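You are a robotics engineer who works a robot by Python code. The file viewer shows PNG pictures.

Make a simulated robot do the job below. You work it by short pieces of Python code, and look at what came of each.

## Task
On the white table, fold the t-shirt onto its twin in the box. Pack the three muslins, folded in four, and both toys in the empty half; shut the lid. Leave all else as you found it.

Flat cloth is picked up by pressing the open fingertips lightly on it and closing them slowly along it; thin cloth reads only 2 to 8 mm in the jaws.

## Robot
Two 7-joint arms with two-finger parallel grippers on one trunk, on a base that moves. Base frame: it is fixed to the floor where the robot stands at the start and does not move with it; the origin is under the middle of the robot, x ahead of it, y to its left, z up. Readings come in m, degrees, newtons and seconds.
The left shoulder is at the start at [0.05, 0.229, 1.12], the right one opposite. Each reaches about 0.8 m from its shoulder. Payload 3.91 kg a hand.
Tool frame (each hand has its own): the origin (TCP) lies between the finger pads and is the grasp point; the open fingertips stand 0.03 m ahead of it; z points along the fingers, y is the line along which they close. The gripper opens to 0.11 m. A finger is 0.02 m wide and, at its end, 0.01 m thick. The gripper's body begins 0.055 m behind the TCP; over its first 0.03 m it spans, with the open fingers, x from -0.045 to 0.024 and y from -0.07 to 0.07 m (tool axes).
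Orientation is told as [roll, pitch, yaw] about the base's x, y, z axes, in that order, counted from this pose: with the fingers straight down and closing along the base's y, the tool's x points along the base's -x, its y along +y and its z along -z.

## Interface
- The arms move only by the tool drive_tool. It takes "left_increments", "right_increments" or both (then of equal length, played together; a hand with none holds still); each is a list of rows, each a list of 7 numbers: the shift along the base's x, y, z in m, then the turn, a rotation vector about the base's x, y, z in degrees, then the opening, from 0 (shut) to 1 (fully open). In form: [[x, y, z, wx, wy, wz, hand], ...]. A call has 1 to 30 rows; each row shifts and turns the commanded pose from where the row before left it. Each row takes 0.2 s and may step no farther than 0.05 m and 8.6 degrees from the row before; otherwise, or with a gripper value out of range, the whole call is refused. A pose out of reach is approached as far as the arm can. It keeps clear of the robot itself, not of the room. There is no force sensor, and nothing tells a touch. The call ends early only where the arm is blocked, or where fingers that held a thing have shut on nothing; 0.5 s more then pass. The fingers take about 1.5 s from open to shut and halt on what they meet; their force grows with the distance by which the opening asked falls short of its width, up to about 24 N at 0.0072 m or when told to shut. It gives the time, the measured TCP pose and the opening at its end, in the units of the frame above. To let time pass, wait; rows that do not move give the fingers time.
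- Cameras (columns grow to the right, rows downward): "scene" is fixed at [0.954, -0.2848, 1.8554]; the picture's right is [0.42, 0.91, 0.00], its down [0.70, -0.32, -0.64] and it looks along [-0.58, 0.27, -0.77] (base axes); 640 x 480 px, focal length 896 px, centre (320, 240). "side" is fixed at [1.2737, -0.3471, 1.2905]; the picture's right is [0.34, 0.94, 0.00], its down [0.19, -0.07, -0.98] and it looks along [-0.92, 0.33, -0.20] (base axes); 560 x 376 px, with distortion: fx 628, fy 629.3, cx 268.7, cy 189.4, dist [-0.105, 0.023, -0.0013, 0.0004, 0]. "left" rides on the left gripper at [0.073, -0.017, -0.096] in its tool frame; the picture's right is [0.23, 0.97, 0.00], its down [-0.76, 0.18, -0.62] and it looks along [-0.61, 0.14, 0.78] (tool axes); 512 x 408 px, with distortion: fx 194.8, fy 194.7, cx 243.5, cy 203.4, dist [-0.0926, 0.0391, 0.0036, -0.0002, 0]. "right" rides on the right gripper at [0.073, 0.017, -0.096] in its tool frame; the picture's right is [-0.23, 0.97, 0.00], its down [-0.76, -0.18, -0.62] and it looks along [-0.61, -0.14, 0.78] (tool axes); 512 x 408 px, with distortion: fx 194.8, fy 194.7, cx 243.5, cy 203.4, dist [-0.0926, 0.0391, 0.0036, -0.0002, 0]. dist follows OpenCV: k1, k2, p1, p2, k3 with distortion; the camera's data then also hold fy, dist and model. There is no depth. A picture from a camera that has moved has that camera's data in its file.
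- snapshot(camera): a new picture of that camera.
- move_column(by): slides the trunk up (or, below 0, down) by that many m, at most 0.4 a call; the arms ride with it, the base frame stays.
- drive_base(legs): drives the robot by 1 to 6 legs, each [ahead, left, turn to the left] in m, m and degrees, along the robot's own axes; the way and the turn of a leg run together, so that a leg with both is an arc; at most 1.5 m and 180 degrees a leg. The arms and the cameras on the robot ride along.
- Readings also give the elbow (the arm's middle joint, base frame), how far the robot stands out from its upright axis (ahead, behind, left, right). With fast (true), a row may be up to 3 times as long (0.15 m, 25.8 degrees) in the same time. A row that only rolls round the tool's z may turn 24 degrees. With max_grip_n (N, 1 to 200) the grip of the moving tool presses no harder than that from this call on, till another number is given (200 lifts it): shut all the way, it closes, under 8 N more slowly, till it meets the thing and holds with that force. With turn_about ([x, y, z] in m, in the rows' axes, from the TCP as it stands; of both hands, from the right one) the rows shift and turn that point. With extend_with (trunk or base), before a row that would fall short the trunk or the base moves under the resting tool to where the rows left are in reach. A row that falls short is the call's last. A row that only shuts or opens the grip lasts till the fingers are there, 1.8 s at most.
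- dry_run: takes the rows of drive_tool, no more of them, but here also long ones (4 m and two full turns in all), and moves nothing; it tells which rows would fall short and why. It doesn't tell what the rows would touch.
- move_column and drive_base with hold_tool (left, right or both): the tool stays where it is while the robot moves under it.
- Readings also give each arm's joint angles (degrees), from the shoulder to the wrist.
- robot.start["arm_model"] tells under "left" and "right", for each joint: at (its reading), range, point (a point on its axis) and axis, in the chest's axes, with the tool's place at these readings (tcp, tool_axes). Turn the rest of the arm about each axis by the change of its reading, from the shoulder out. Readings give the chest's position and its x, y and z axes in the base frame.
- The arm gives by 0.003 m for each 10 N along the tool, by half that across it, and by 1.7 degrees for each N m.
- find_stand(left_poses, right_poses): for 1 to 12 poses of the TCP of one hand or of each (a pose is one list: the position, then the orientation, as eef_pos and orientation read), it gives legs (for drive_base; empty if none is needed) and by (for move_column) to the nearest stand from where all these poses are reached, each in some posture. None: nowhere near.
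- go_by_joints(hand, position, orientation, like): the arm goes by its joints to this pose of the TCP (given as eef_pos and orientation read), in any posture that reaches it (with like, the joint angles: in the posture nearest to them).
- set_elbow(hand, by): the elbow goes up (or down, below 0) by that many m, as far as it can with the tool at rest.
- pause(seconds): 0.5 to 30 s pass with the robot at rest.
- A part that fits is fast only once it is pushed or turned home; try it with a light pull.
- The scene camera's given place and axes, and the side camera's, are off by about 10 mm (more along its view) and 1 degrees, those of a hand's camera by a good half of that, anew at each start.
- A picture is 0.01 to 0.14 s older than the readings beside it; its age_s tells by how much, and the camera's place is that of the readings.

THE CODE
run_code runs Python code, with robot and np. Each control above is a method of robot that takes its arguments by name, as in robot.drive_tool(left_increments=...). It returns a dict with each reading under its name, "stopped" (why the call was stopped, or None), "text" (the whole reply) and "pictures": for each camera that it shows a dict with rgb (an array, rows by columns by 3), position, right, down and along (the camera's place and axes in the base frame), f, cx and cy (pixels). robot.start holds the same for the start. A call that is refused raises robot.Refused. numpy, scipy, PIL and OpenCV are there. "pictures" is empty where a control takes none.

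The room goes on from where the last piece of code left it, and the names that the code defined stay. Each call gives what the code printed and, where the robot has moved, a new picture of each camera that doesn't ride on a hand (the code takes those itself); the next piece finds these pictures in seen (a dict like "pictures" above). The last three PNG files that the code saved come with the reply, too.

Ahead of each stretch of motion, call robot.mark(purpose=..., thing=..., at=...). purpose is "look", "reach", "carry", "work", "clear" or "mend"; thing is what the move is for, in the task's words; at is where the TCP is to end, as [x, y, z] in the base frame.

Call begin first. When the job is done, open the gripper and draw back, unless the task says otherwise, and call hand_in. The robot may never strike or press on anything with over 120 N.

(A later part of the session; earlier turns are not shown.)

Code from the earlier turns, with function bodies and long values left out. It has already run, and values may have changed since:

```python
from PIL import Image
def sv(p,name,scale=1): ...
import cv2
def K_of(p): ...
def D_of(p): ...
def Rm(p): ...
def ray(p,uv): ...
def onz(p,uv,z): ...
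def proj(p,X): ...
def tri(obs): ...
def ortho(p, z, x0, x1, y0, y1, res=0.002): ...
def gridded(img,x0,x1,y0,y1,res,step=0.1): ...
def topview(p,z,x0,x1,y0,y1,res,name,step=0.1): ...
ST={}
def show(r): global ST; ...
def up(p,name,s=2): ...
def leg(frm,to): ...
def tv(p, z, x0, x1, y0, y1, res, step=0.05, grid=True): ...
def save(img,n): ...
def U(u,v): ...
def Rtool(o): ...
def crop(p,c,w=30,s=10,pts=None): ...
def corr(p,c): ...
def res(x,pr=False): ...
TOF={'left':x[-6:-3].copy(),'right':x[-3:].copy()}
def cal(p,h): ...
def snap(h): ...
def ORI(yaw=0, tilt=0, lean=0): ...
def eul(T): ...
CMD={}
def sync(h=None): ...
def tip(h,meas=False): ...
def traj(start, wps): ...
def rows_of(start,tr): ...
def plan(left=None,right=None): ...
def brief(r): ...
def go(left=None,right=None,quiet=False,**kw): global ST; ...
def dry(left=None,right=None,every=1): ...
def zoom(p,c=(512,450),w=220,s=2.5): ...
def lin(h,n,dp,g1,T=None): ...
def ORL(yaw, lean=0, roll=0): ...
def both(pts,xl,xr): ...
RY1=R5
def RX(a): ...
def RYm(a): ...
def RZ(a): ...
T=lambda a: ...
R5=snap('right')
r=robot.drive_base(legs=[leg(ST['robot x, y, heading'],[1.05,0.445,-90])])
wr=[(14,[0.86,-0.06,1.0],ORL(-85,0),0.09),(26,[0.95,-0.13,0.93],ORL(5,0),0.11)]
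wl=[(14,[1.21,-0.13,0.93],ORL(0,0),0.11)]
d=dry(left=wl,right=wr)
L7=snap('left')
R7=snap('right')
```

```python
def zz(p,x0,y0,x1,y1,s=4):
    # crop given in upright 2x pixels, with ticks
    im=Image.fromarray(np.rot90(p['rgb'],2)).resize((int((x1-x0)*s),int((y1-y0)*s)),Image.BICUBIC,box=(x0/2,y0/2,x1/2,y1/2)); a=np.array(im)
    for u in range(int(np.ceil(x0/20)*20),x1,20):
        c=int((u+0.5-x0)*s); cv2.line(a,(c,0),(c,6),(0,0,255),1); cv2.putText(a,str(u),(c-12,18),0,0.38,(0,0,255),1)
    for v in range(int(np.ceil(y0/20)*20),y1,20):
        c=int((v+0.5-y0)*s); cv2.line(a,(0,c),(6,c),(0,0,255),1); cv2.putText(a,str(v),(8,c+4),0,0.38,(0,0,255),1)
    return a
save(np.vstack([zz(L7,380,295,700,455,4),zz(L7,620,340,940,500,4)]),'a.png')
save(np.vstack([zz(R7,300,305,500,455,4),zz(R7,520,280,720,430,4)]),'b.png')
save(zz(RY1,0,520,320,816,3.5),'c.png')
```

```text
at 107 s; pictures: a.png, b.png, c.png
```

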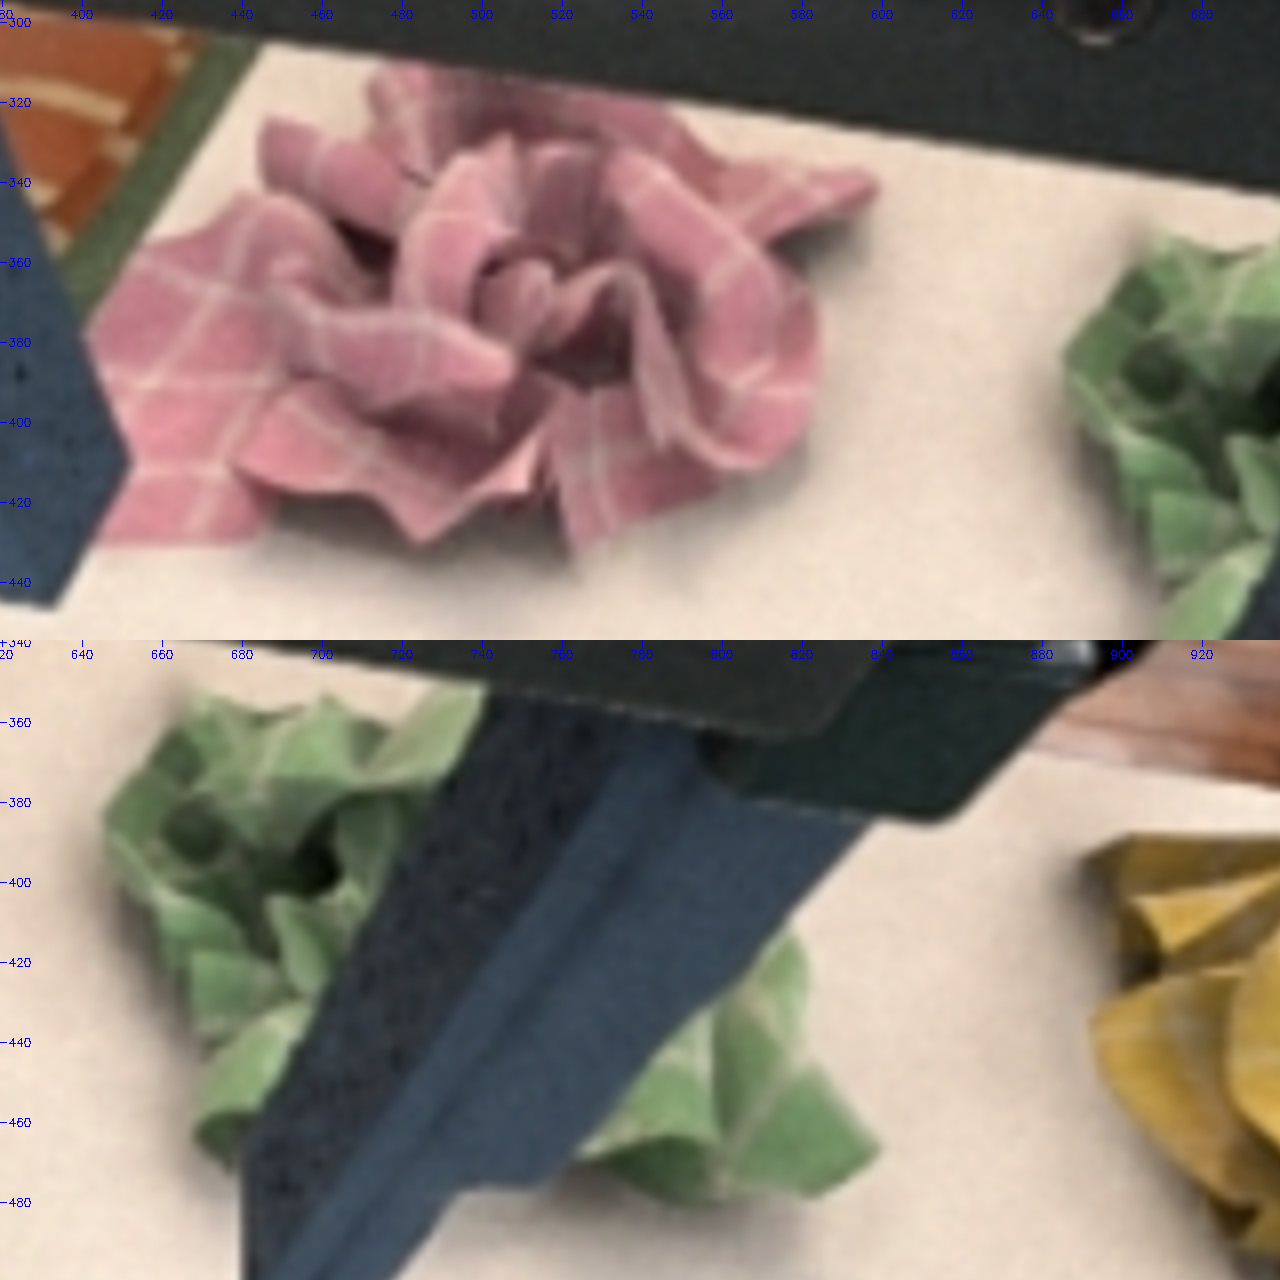

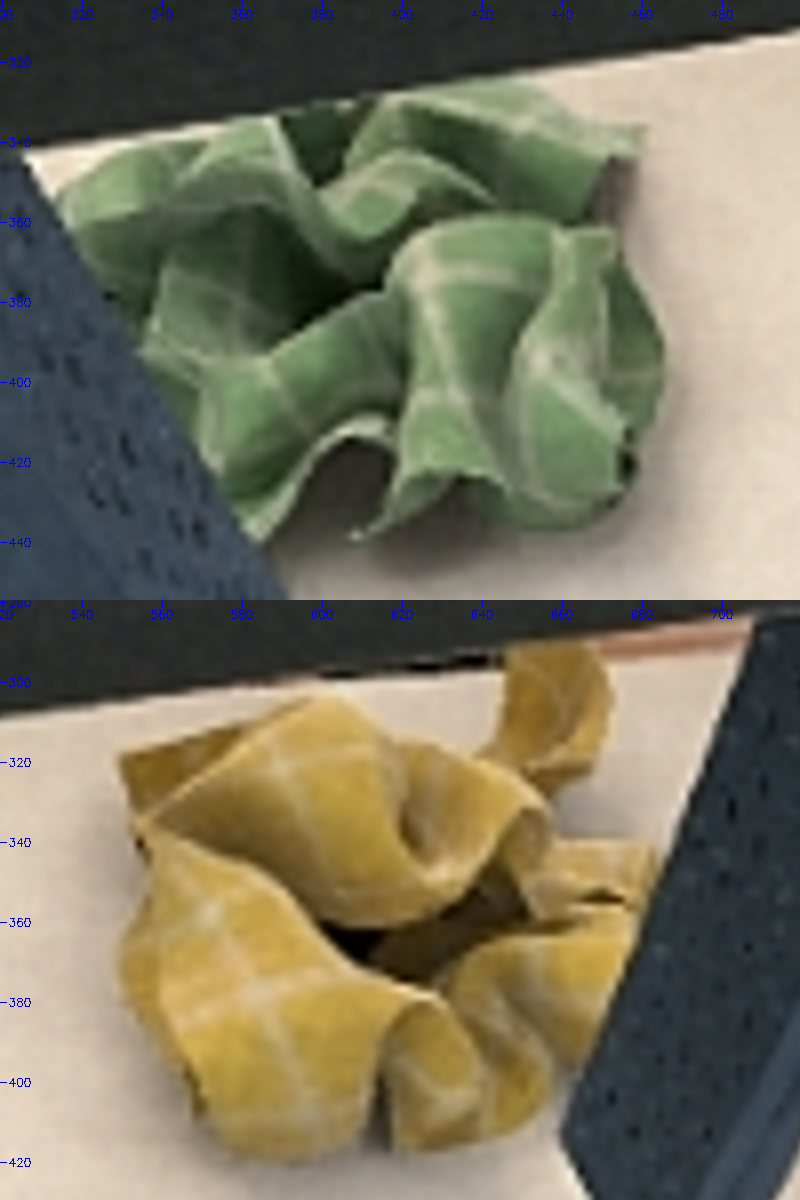

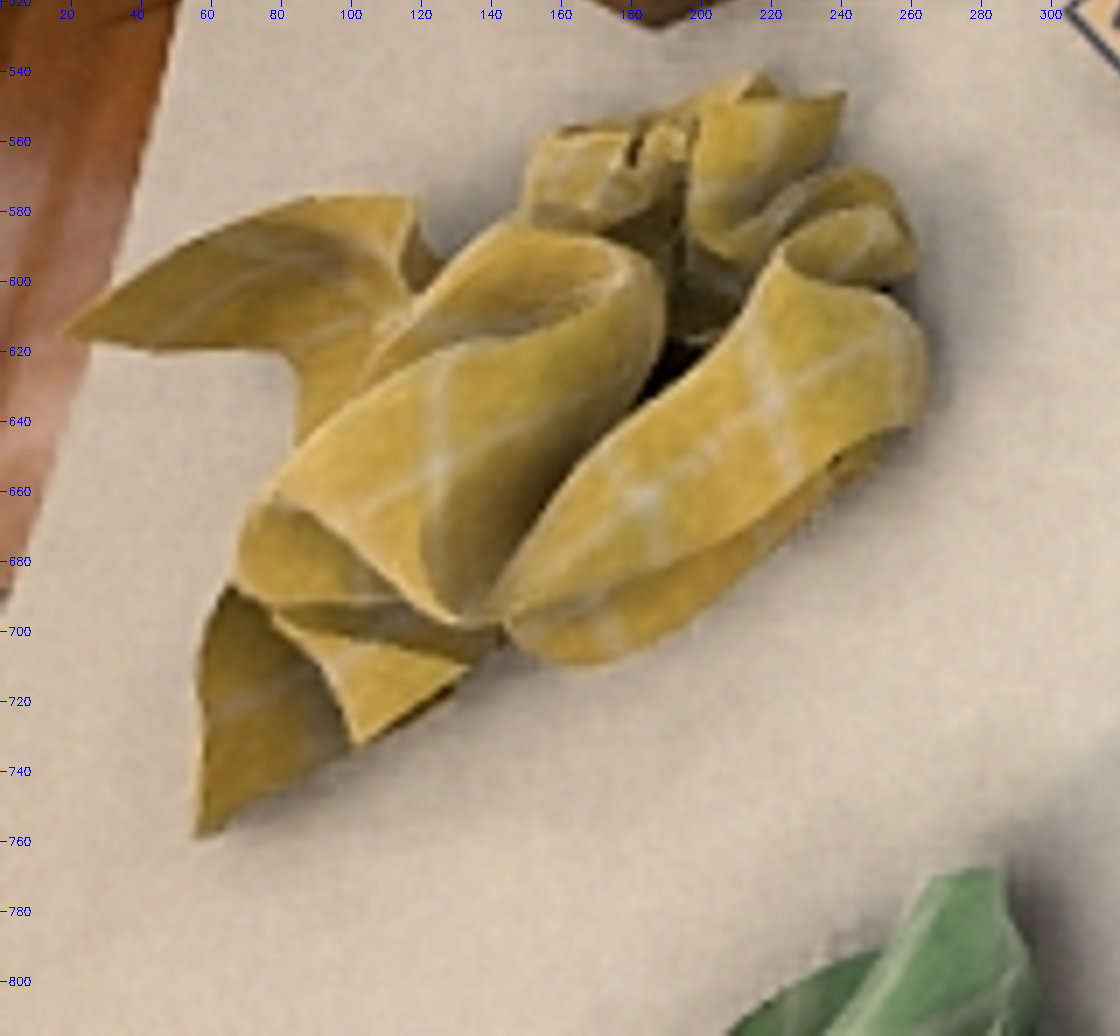

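```python
robot.mark(purpose='reach',thing="the pink muslin's corner",at=[1.352,-0.228,0.81])
wl=[(9,[1.352,-0.226,0.805],ORL(0,16),0.03)]
d=dry(left=wl+[(12,[1.352,-0.23,0.778],None,None)])
go(left=wl)
L5=snap('left'); up(L5,'a.png'); save(tv(L5,0.780,1.18,1.42,-0.36,-0.16,0.0003,0.02),'c.png')
```

```text
rows 12 every 1 every row is in reach
t=109.7 stopped=None
 left tip [ 1.3516 -0.2266  0.8053] (cmd [ 1.352 -0.226  0.805]) ori [0.2, -16.0, -90.0] grip 0.0296 elbow [1.4111, 0.1181, 1.097] q [86.4, 28.5, -108.1, 45.7, -83.4, 58.4, -162.0]
 right tip [ 0.9497 -0.1307  0.9299] (cmd [ 0.95 -0.13  0.93]) ori [-0.1, 0.2, -85.1] grip 0.1084 elbow [0.7531, 0.0952, 1.1461] q [95.0, 16.4, -93.5, 61.3, -84.7, 90.7, -140.1]
at 110 s; pictures: scene, side, a.png, c.png
```

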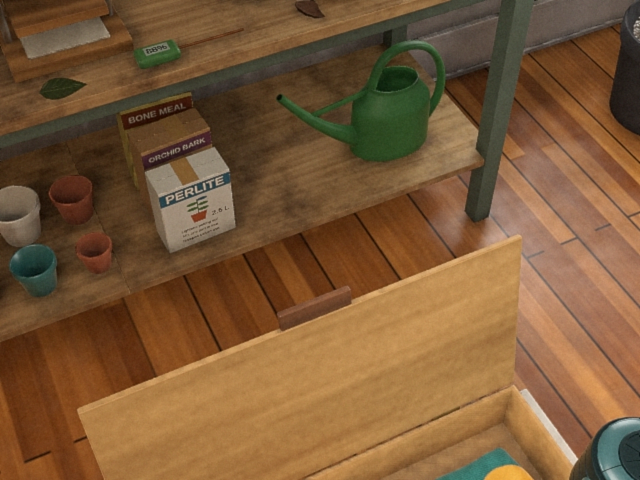

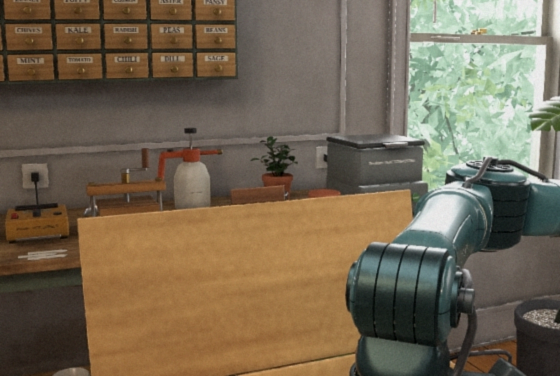

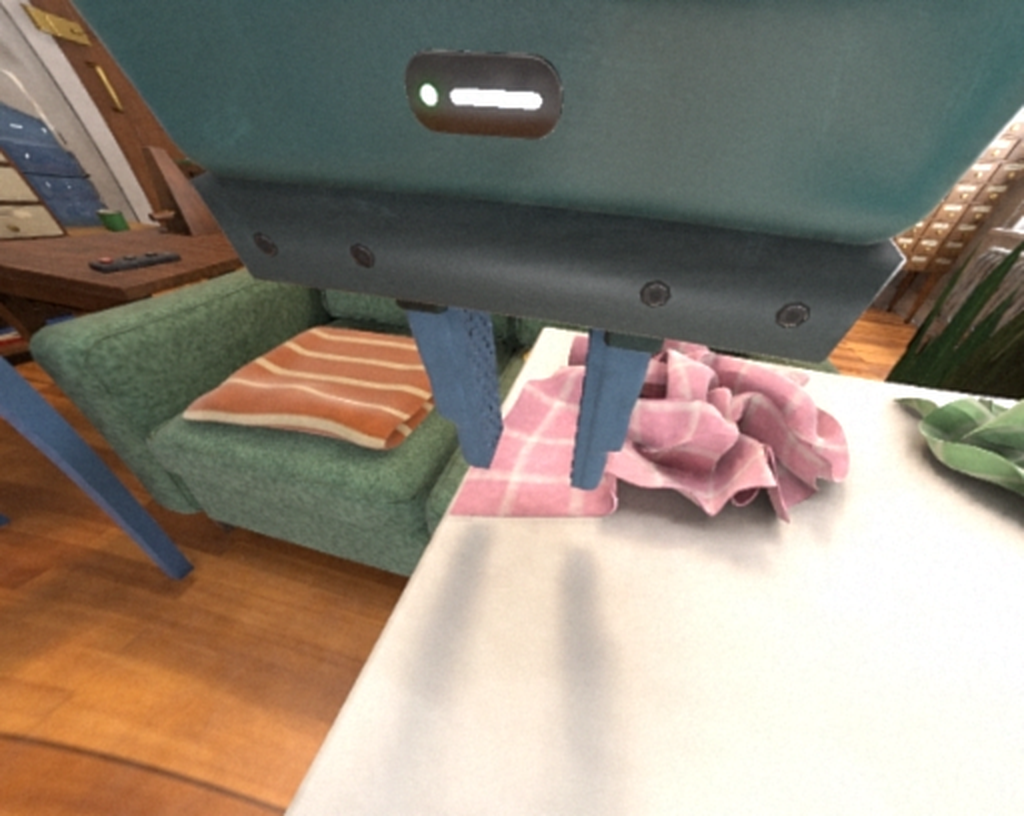

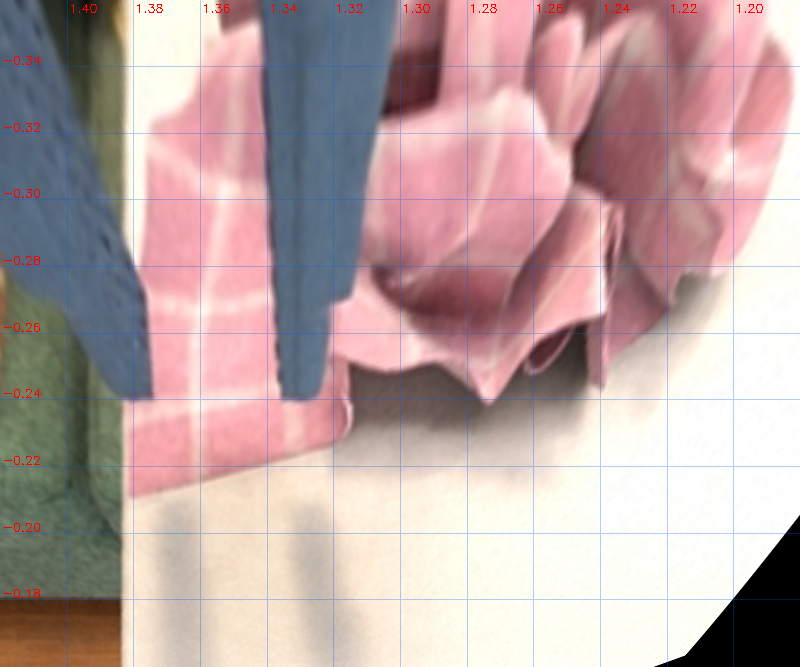

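```python
def pinch(h,dp,n=6):
    return lin(h,n,dp,0)+[(n+1,tip(h)+np.array(dp)+[0,0,0.0003],None,0)]
go(left=[(4,[1.357,-0.236,0.7785],None,0.028)])
e=tip('left',True)[2]-tip('left')[2]; print('give',e)
```

```text
t=111.3 stopped=None
 left tip [ 1.356  -0.2367  0.7813] (cmd [ 1.357  -0.236   0.7785]) ori [0.2, -16.3, -90.0] grip 0.0288 elbow [1.39, 0.111, 1.076] q [82.3, 24.4, -106.5, 36.0, -81.7, 57.0, -167.7]
 right tip [ 0.9498 -0.1303  0.9304] (cmd [ 0.95 -0.13  0.93]) ori [-0.1, 0.2, -85.0] grip 0.1084 elbow [0.7531, 0.0952, 1.1461] q [95.0, 16.5, -93.5, 61.4, -84.7, 90.7, -140.0]
give 0.00280601666461322
at 111 s; pictures: scene, side
```

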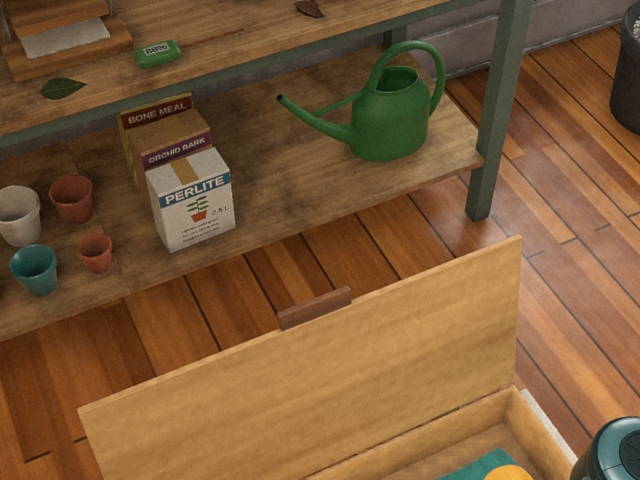

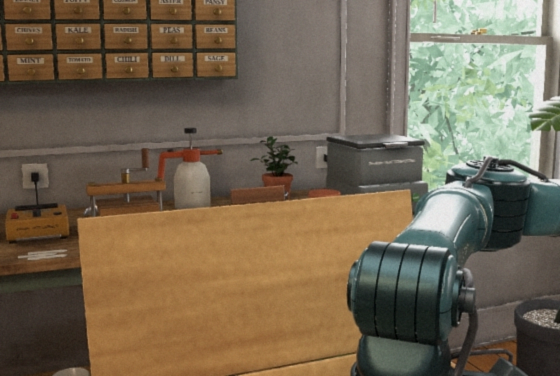

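```python
robot.mark(purpose='work',thing='spread the pink muslin',at=[1.2,-0.05,1.2])
r=go(left=pinch('left',[-0.012,0,0.0015]))
if r['left_grip_width']>0.0005:
    wl=[(3,[1.335,-0.225,0.83],None,None),(9,[1.28,-0.17,1.02],ORL(0,25),None),(16,[1.2,-0.06,1.2],ORL(0,35),None)]
    wr=[(4,None,None,None),(16,[0.98,0.05,0.98],ORL(40,10),0.11)]
    d=dry(left=wl,right=wr)
    if 'every row' in d['text']: go(left=wl,right=wr)
L5=snap('left');R5=snap('right'); up(L5,'a.png');up(R5,'b.png')
```

```text
t=112.8 stopped=None
 left tip [ 1.345  -0.237   0.7814] (cmd [ 1.345  -0.236   0.7803]) ori [0.3, -15.9, -90.0] grip 0.0020 elbow [1.384, 0.1089, 1.077] q [82.5, 23.3, -106.8, 36.2, -82.2, 57.5, -166.2]
 right tip [ 0.9499 -0.1306  0.9305] (cmd [ 0.95 -0.13  0.93]) ori [-0.1, 0.2, -85.1] grip 0.1084 elbow [0.7531, 0.0952, 1.1461] q [95.0, 16.5, -93.5, 61.4, -84.7, 90.7, -140.0]
rows 16 every 1 every row is in reach
t=116.5 stopped=None
 left tip [ 1.1996 -0.0602  1.2002] (cmd [ 1.2  -0.06  1.2 ]) ori [0.1, -35.1, -90.0] grip 0.0020 elbow [1.4499, 0.2129, 1.3021] q [135.3, 36.9, -99.3, 98.3, -82.4, 85.7, -119.7]
 right tip [0.9794 0.0494 0.9799] (cmd [0.98 0.05 0.98]) ori [-0.4, -9.9, -50.0] grip 0.1084 elbow [0.6621, 0.1358, 1.1732] q [101.5, 34.6, -87.6, 116.8, -84.5, 86.7, -137.0]
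at 117 s; pictures: scene, side, a.png, b.png
```

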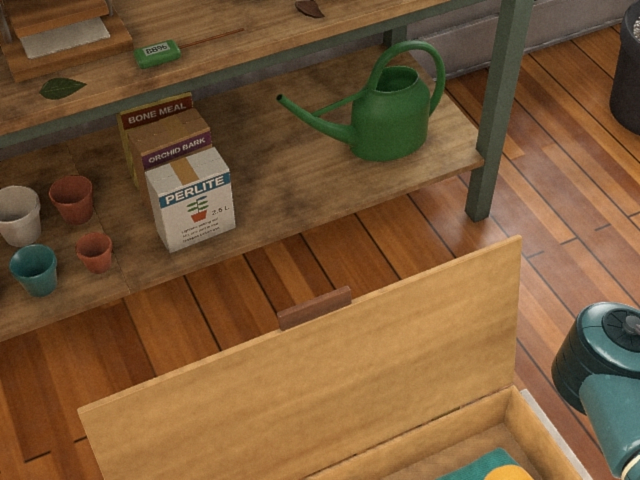

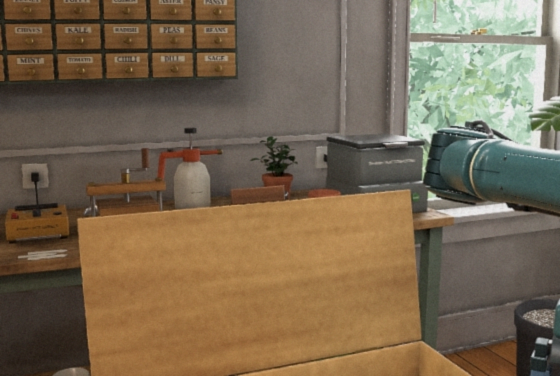

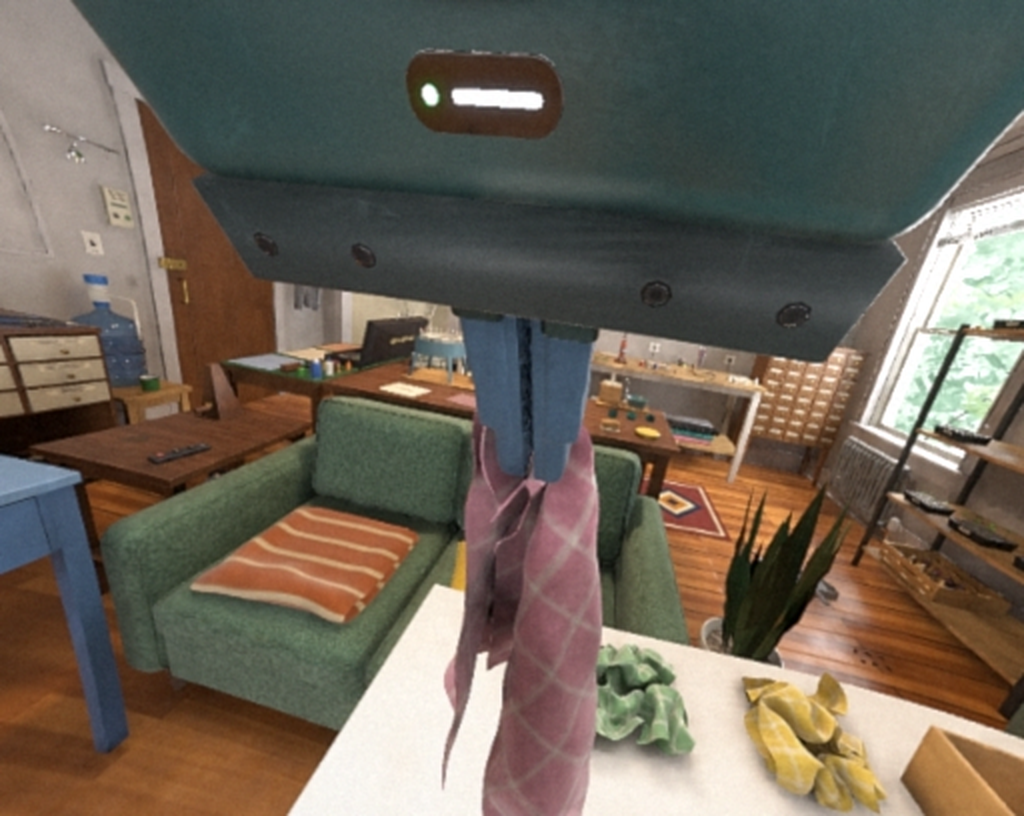

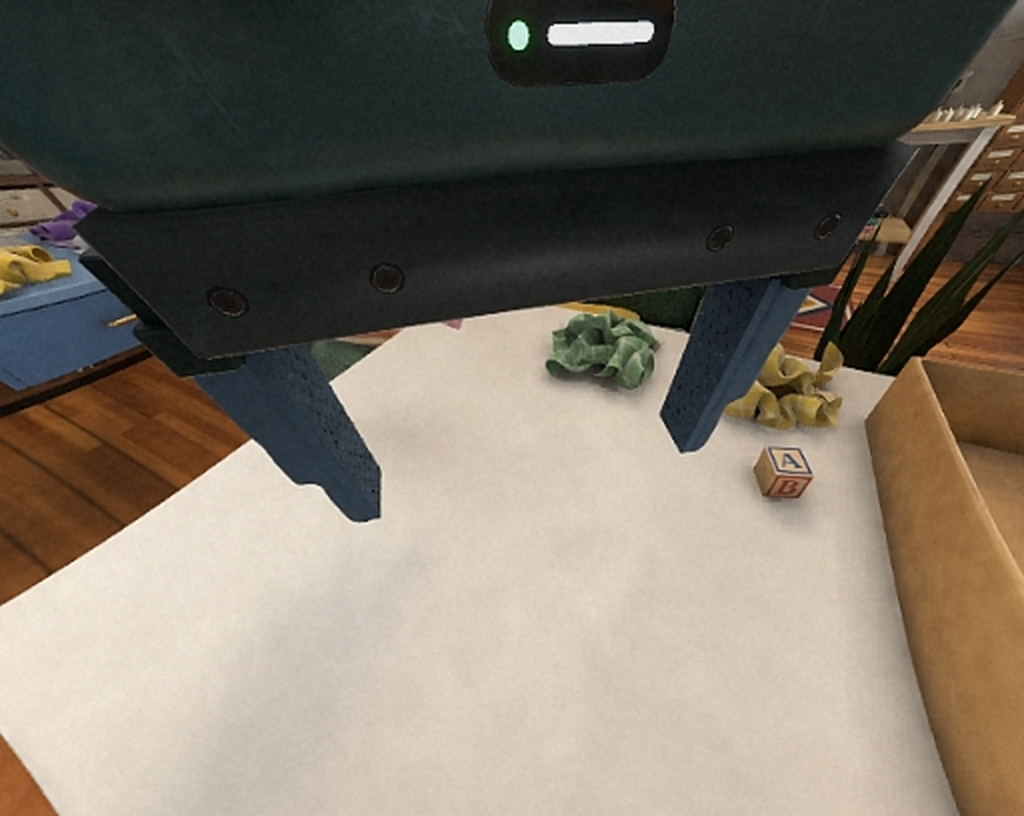

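```python
robot.mark(purpose='reach',thing="the pink muslin's second corner",at=[1.15,-0.06,0.98])
go(right=[(7,[1.03,0.04,1.0],ORL(58,45),0.11)])
R5=snap('right'); up(R5,'b.png'); save(np.hstack([zz(R5,380,300,680,816,2),zz(L5,380,300,680,816,2)]),'a.png')
```

```text
t=118.8 stopped=None
 left tip [ 1.1998 -0.0605  1.1997] (cmd [ 1.2  -0.06  1.2 ]) ori [0.0, -35.0, -90.0] grip 0.0020 elbow [1.45, 0.213, 1.301] q [135.2, 36.9, -99.3, 98.2, -82.4, 85.7, -119.7]
 right tip [1.0305 0.0399 1.0005] (cmd [1.03 0.04 1.  ]) ori [-0.5, -44.9, -31.5] grip 0.1084 elbow [0.6039, 0.1741, 1.127] q [91.3, 48.0, -83.1, 131.4, -106.2, 55.5, -148.5]
at 119 s; pictures: scene, side, b.png, a.png
```

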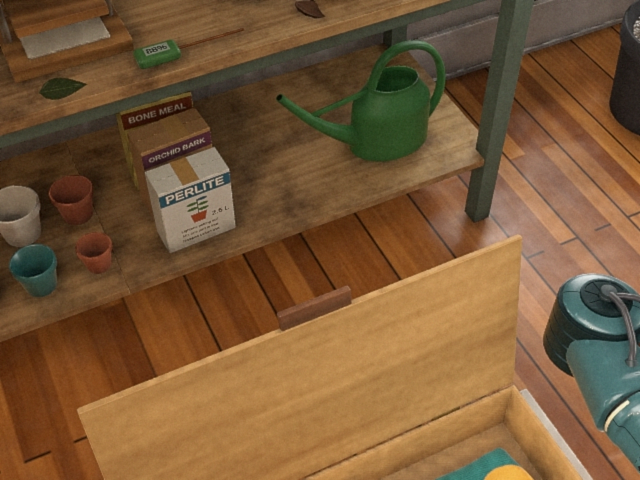

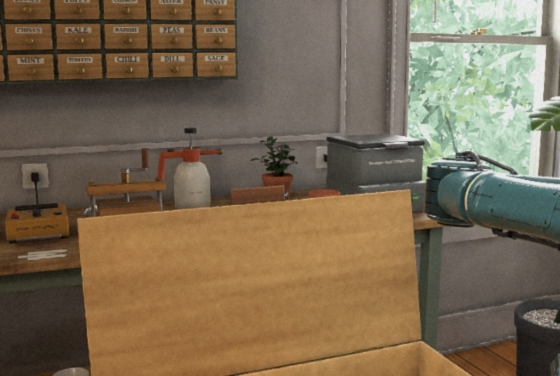

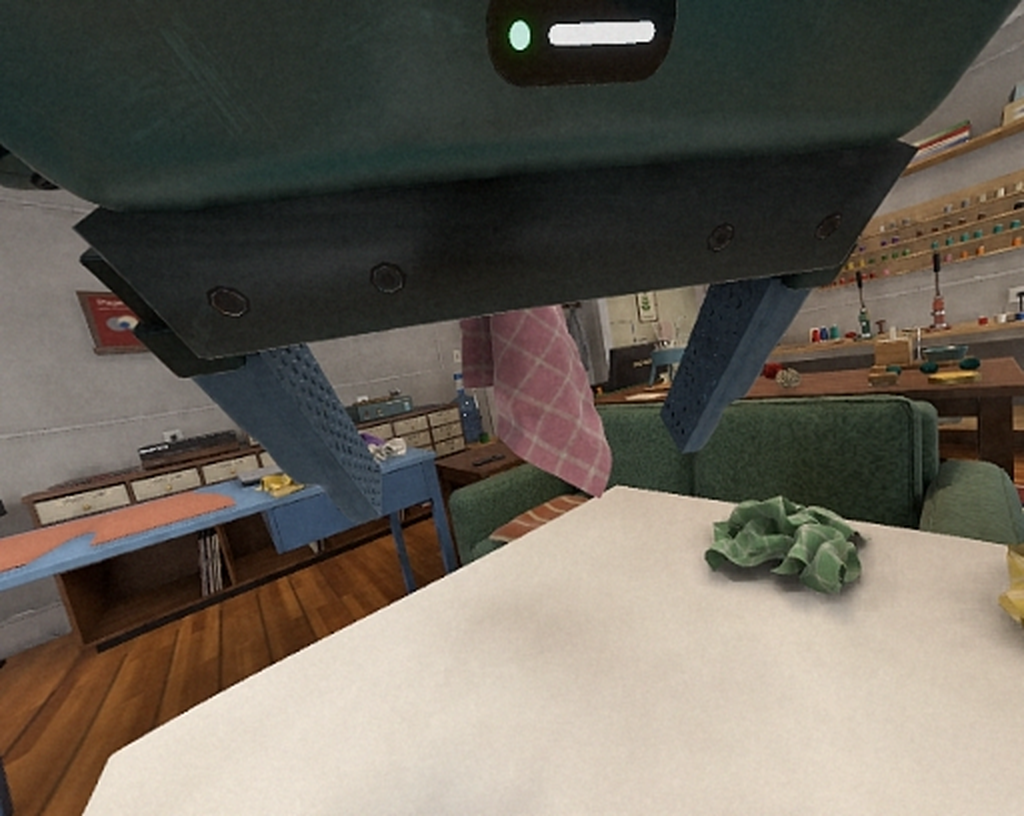

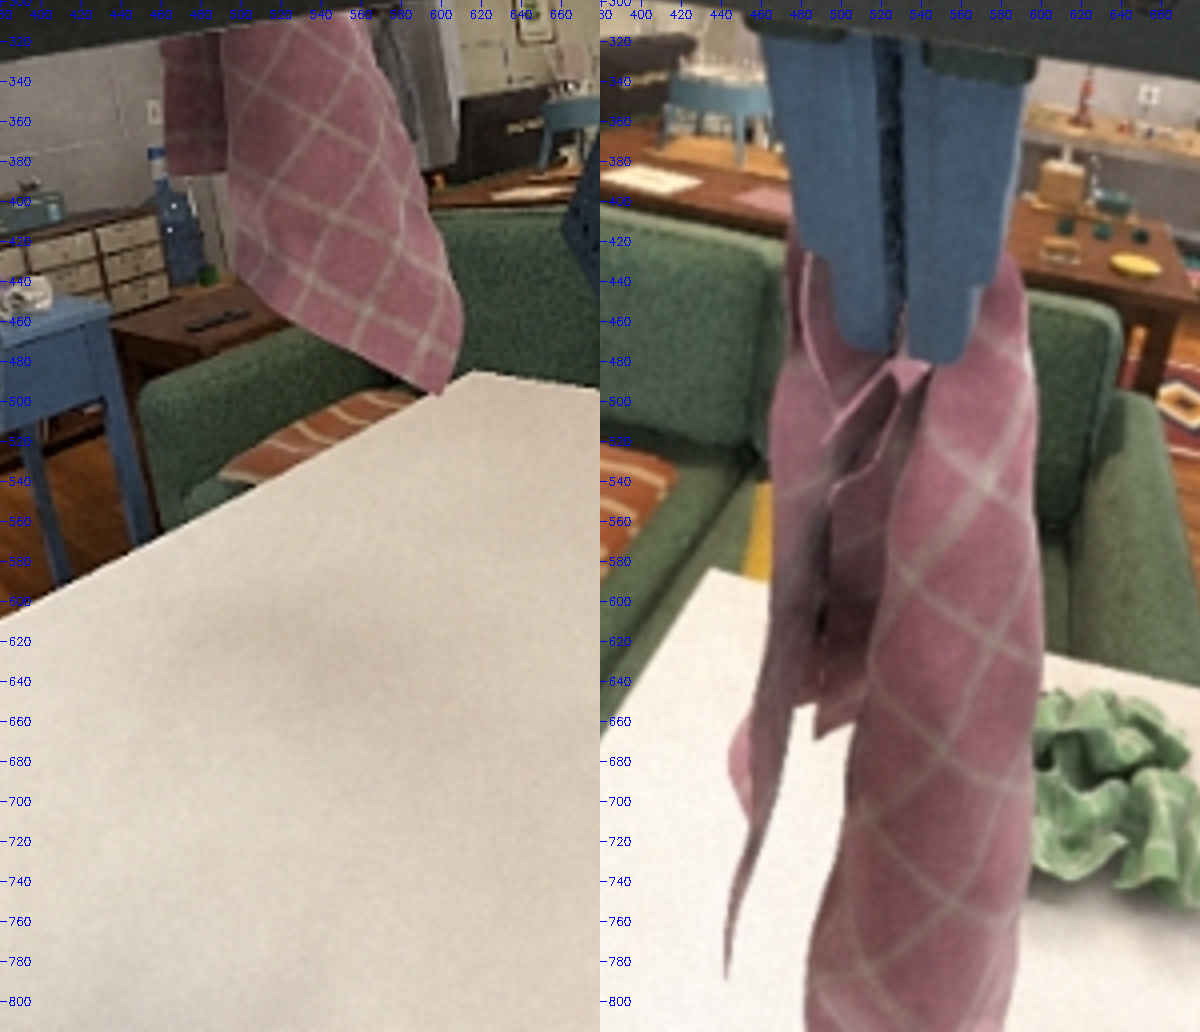

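```python
B,e=tri([(R5,U(463,387)),(L5,U(443,789))]); print('B',B,e,np.linalg.norm(B-tip('left')))
print('edge up',tri([(R5,U(461,325)),(L5,U(452,720))]))
o,d=ray(R5,U(600,497)); 
for t in (0.33,0.36,0.39): print((o+d*t).round(3))
o,d=ray(L5,U(488,669)); 
for t in (0.28,0.31,0.34): print('D',(o+d*t).round(3))
```

```text
B [ 1.21610562 -0.04308212  1.01847059] [2.3, 5.0] 0.1830260398262857
edge up (array([ 1.21356193, -0.04702019,  1.06894608]), [4.0, 8.2])
[ 1.128 -0.103  0.915]
[ 1.146 -0.124  0.904]
[ 1.165 -0.145  0.893]
D [ 1.212 -0.092  1.041]
D [ 1.216 -0.11   1.017]
D [ 1.219 -0.128  0.994]
at 119 s; pictures: none, as the robot has not moved
```

```python
R5=snap('right'); L5=snap('left'); save(np.hstack([zz(R5,380,300,680,816,2),zz(L5,380,300,680,816,2)]),'a.png')
```

```text
at 119 s; pictures: a.png
```

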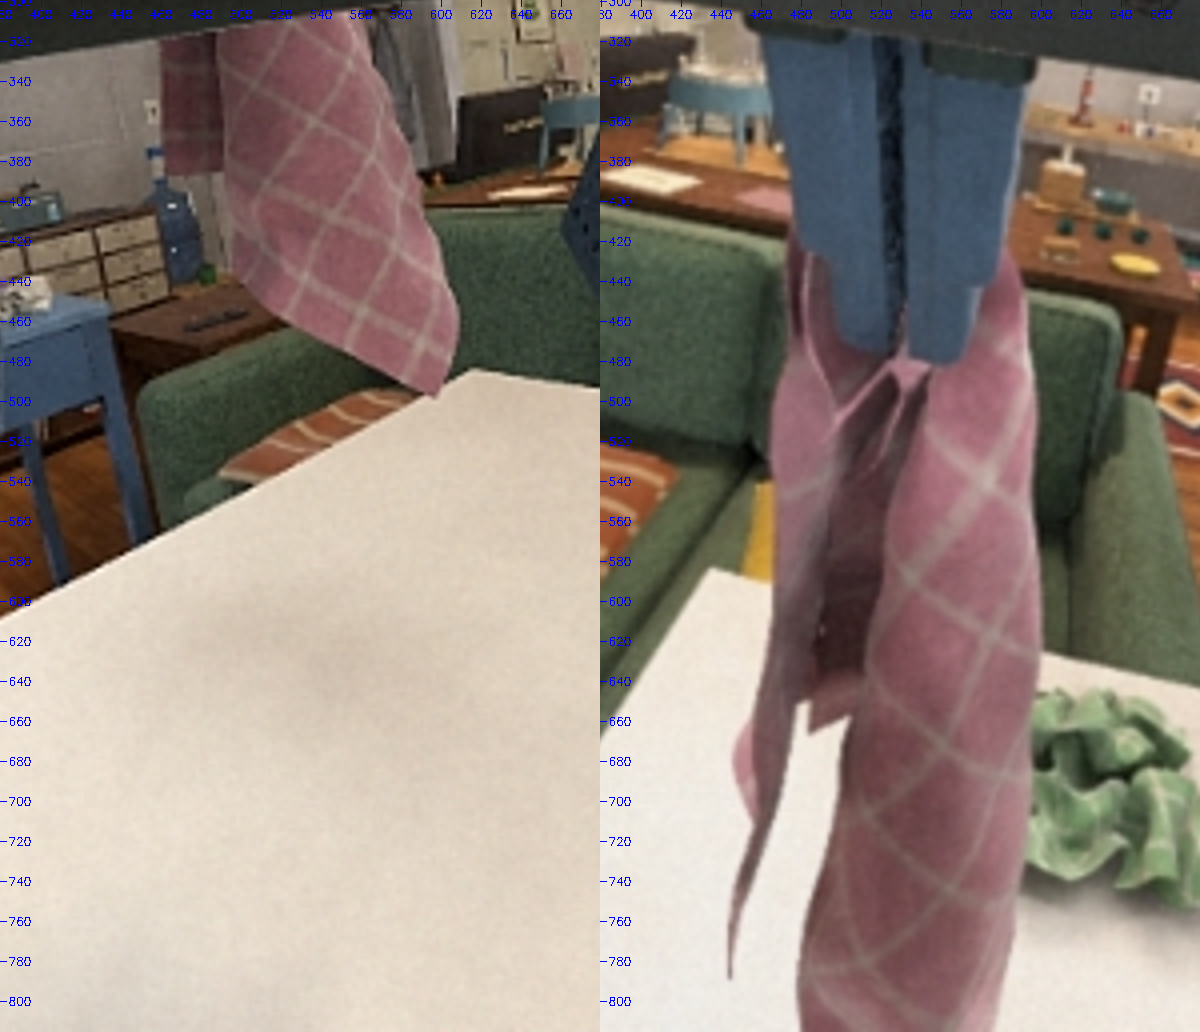

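```python
wr=[(7,[1.15,0.03,1.03],ORL(25,60),0.06),(12,[1.212,-0.005,1.04],ORL(5,68),0.034)]
d=dry(right=wr+[(15,[1.217,-0.065,1.033],None,0.034)])
if 'every row' in d['text']: go(right=wr)
R8=snap('right'); L8=snap('left'); save(np.hstack([zz(R8,380,280,700,700,2),zz(L8,340,396,660,816,2)]),'a.png')
```

```text
rows 15 every 1 every row is in reach
t=122.0 stopped=None
 left tip [ 1.1996 -0.0604  1.1997] (cmd [ 1.2  -0.06  1.2 ]) ori [0.0, -35.0, -90.0] grip 0.0020 elbow [1.4502, 0.2132, 1.3019] q [135.1, 37.0, -99.4, 98.4, -82.5, 85.6, -119.6]
 right tip [ 1.212  -0.0052  1.0402] (cmd [ 1.212 -0.005  1.04 ]) ori [-0.5, -68.0, -84.4] grip 0.0340 elbow [0.9149, 0.11, 1.194] q [104.9, -14.0, -98.9, 99.9, -141.8, 99.0, -70.5]
at 122 s; pictures: scene, side, a.png
```

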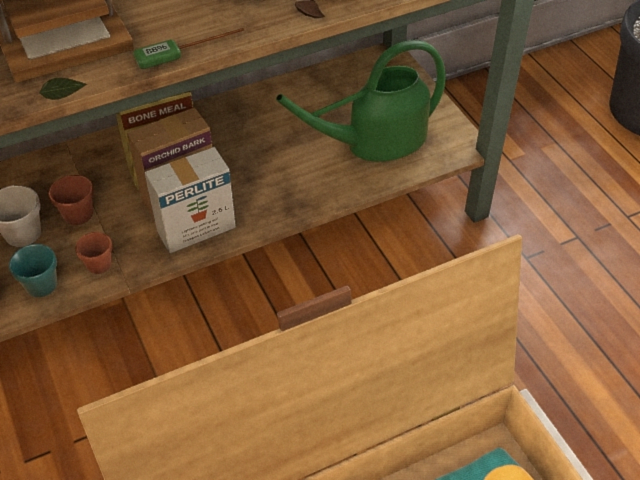

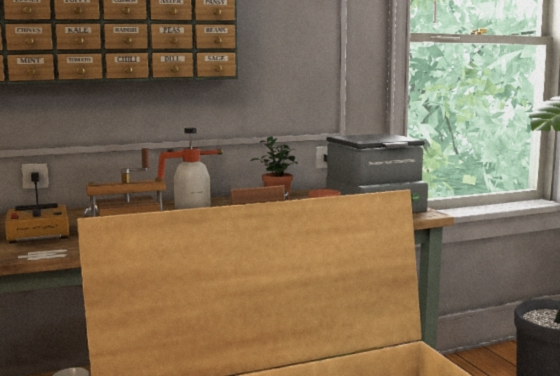

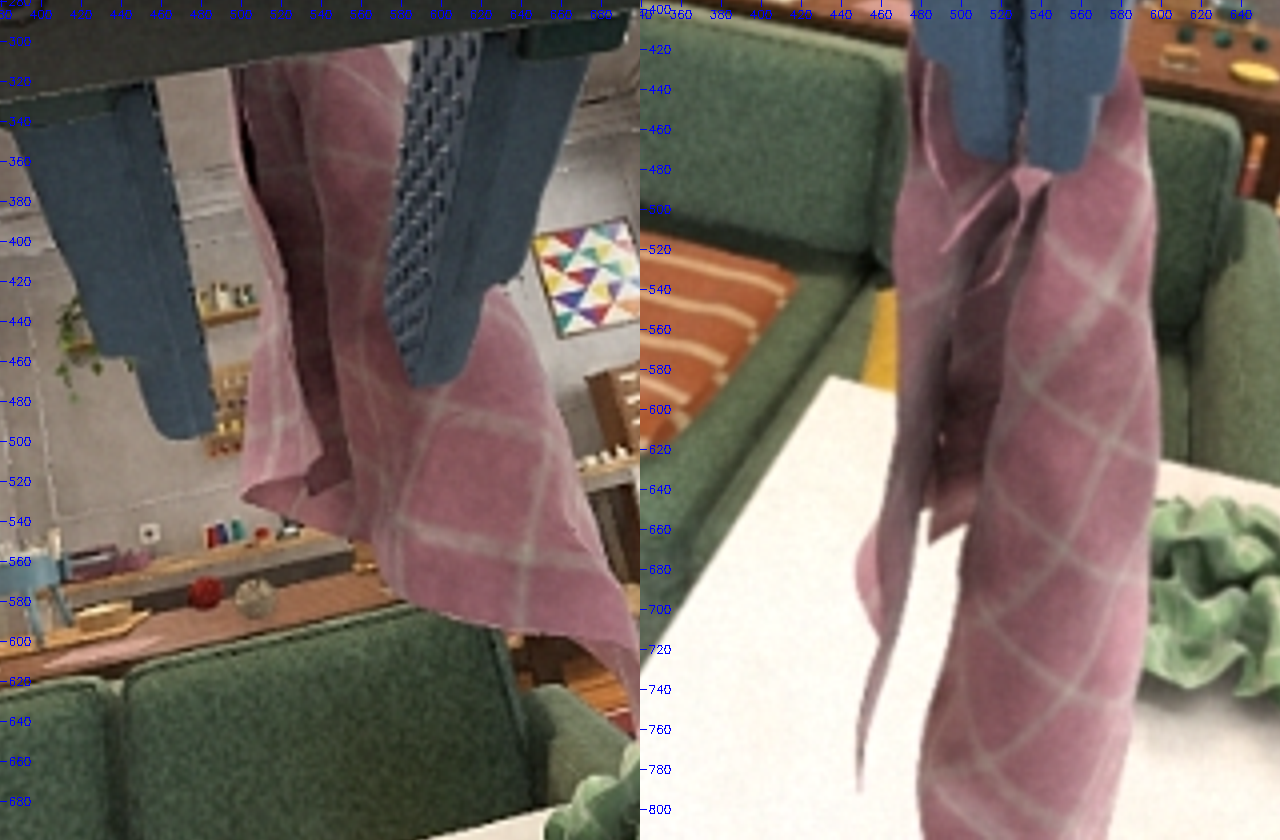

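```python
B,e=tri([(R5,U(462,387)),(R8,U(539,503))]); print(B,e)
E,e=tri([(R5,U(461,340)),(R8,U(523,420))]); print(E,e)
T_=CMD['right'][1]; tgt=B+np.array([0.003,-0.02,0.014])-T_@TOF['right']; print(tgt)
if np.linalg.norm(B-[1.216,-0.043,1.018])<0.02:
    go(right=[(5,tgt,None,0.03)])
    R8=snap('right'); L8=snap('left'); save(np.hstack([zz(R8,380,280,700,700,2),zz(L8,340,396,660,816,2)]),'a.png')
```

```text
[ 1.21202468 -0.04417951  1.0223195 ] [1.6, 3.0]
[ 1.21119043 -0.04990507  1.06202708] [2.0, 3.4]
[ 1.21399011 -0.06295674  1.03868284]
t=123.4 stopped=None
 left tip [ 1.1997 -0.0605  1.1997] (cmd [ 1.2  -0.06  1.2 ]) ori [0.0, -35.0, -90.0] grip 0.0020 elbow [1.4502, 0.2132, 1.3019] q [135.1, 37.0, -99.4, 98.4, -82.5, 85.6, -119.6]
 right tip [ 1.2142 -0.0637  1.0391] (cmd [ 1.214  -0.063   1.0387]) ori [-0.7, -67.9, -84.2] grip 0.0308 elbow [0.9048, 0.106, 1.19] q [104.3, -12.1, -101.2, 91.2, -143.3, 89.4, -75.3]
at 124 s; pictures: scene, side, a.png
```

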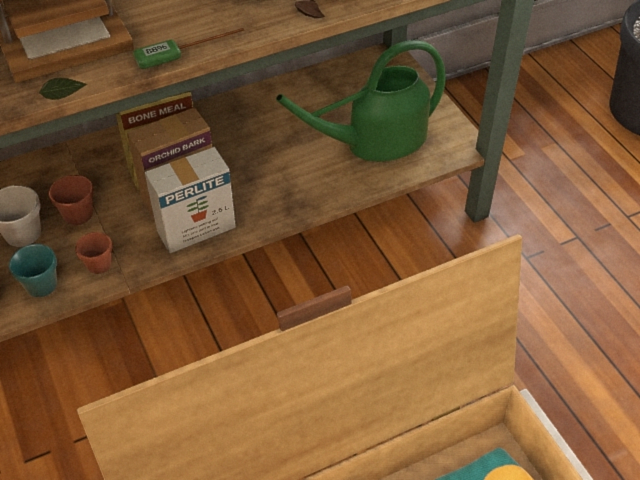

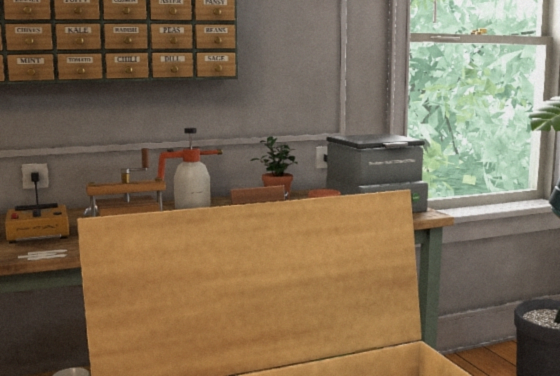

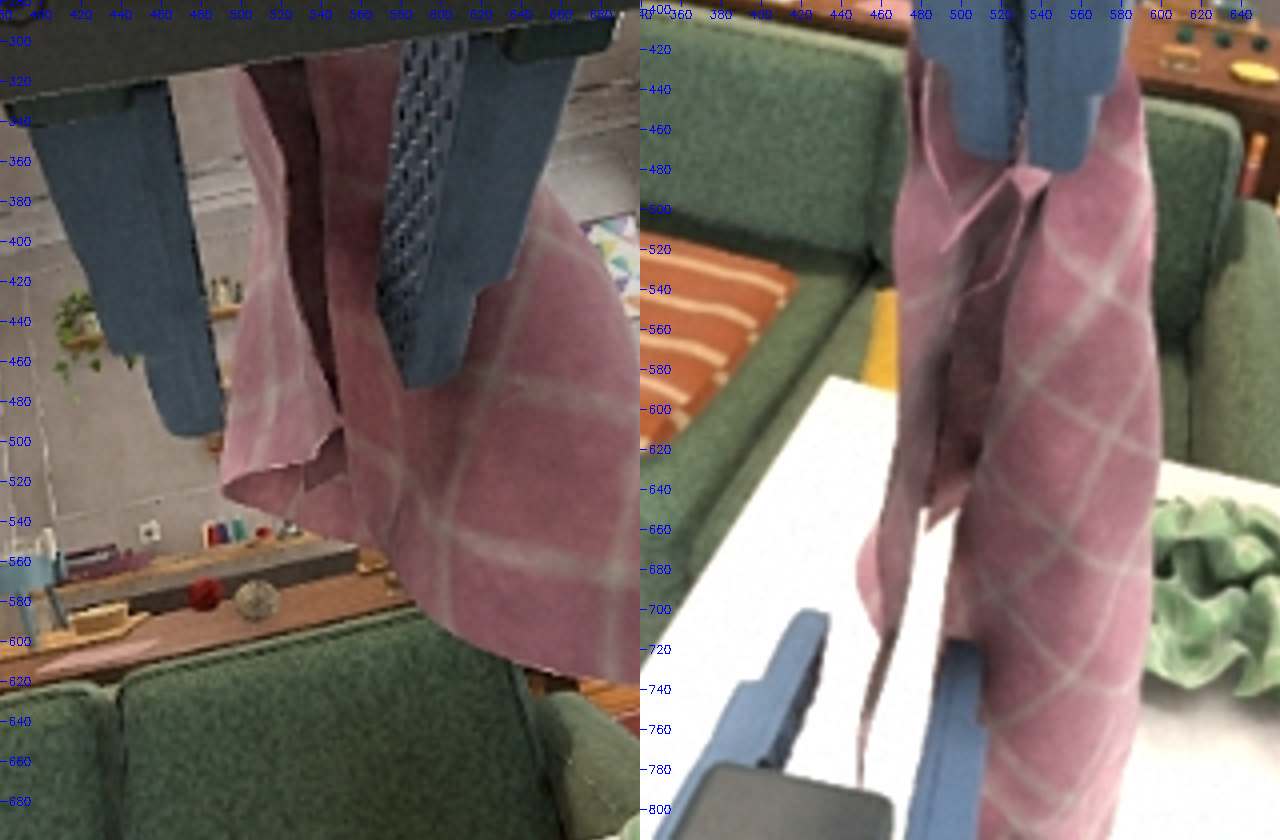

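```python
r=go(right=[(5,tip('right')+[0.001,0,0],None,0)],quiet=True); print(r['right_grip_width'])
robot.mark(purpose='work',thing='spread the pink muslin',at=[1.0,0.03,1.1])
if r['right_grip_width']>0.0002:
    wl=[(7,[1.205,-0.025,1.17],ORL(-18,30),None),(15,[1.18,0.03,1.09],ORL(-38,22),None)]
    wr=[(7,[1.115,-0.005,1.045],ORL(25,47),None),(15,[1.01,0.03,1.09],ORL(38,22),None)]
    tr,_=plan(wl,wr); print([round(float(np.linalg.norm((a[0]+0.03*a[1][:,2])-(b[0]+0.03*b[1][:,2]))),3) for a,b in zip(tr['left'],tr['right'])])
    d=dry(left=wl,right=wr)
    if 'every row' in d['text']: go(left=wl,right=wr)
R5=snap('right'); L5=snap('left'); up(L5,'a.png');up(R5,'b.png')
```

```text
0.0016
[0.16, 0.157, 0.154, 0.152, 0.152, 0.153, 0.155, 0.156, 0.155, 0.154, 0.155, 0.158, 0.162, 0.167, 0.17]
rows 15 every 1 every row is in reach
t=129.9 stopped=None
 left tip [1.1804 0.0301 1.0902] (cmd [1.18 0.03 1.09]) ori [-0.1, -21.9, -127.7] grip 0.0020 elbow [1.4998, 0.2172, 1.242] q [124.4, 49.1, -95.5, 117.0, -71.7, 79.2, -148.6]
 right tip [1.0104 0.0303 1.0906] (cmd [1.01 0.03 1.09]) ori [0.1, -21.8, -51.8] grip 0.0016 elbow [0.6721, 0.144, 1.2231] q [111.3, 32.4, -80.1, 111.6, -80.3, 86.7, -135.7]
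at 130 s; pictures: scene, side, a.png, b.png
```

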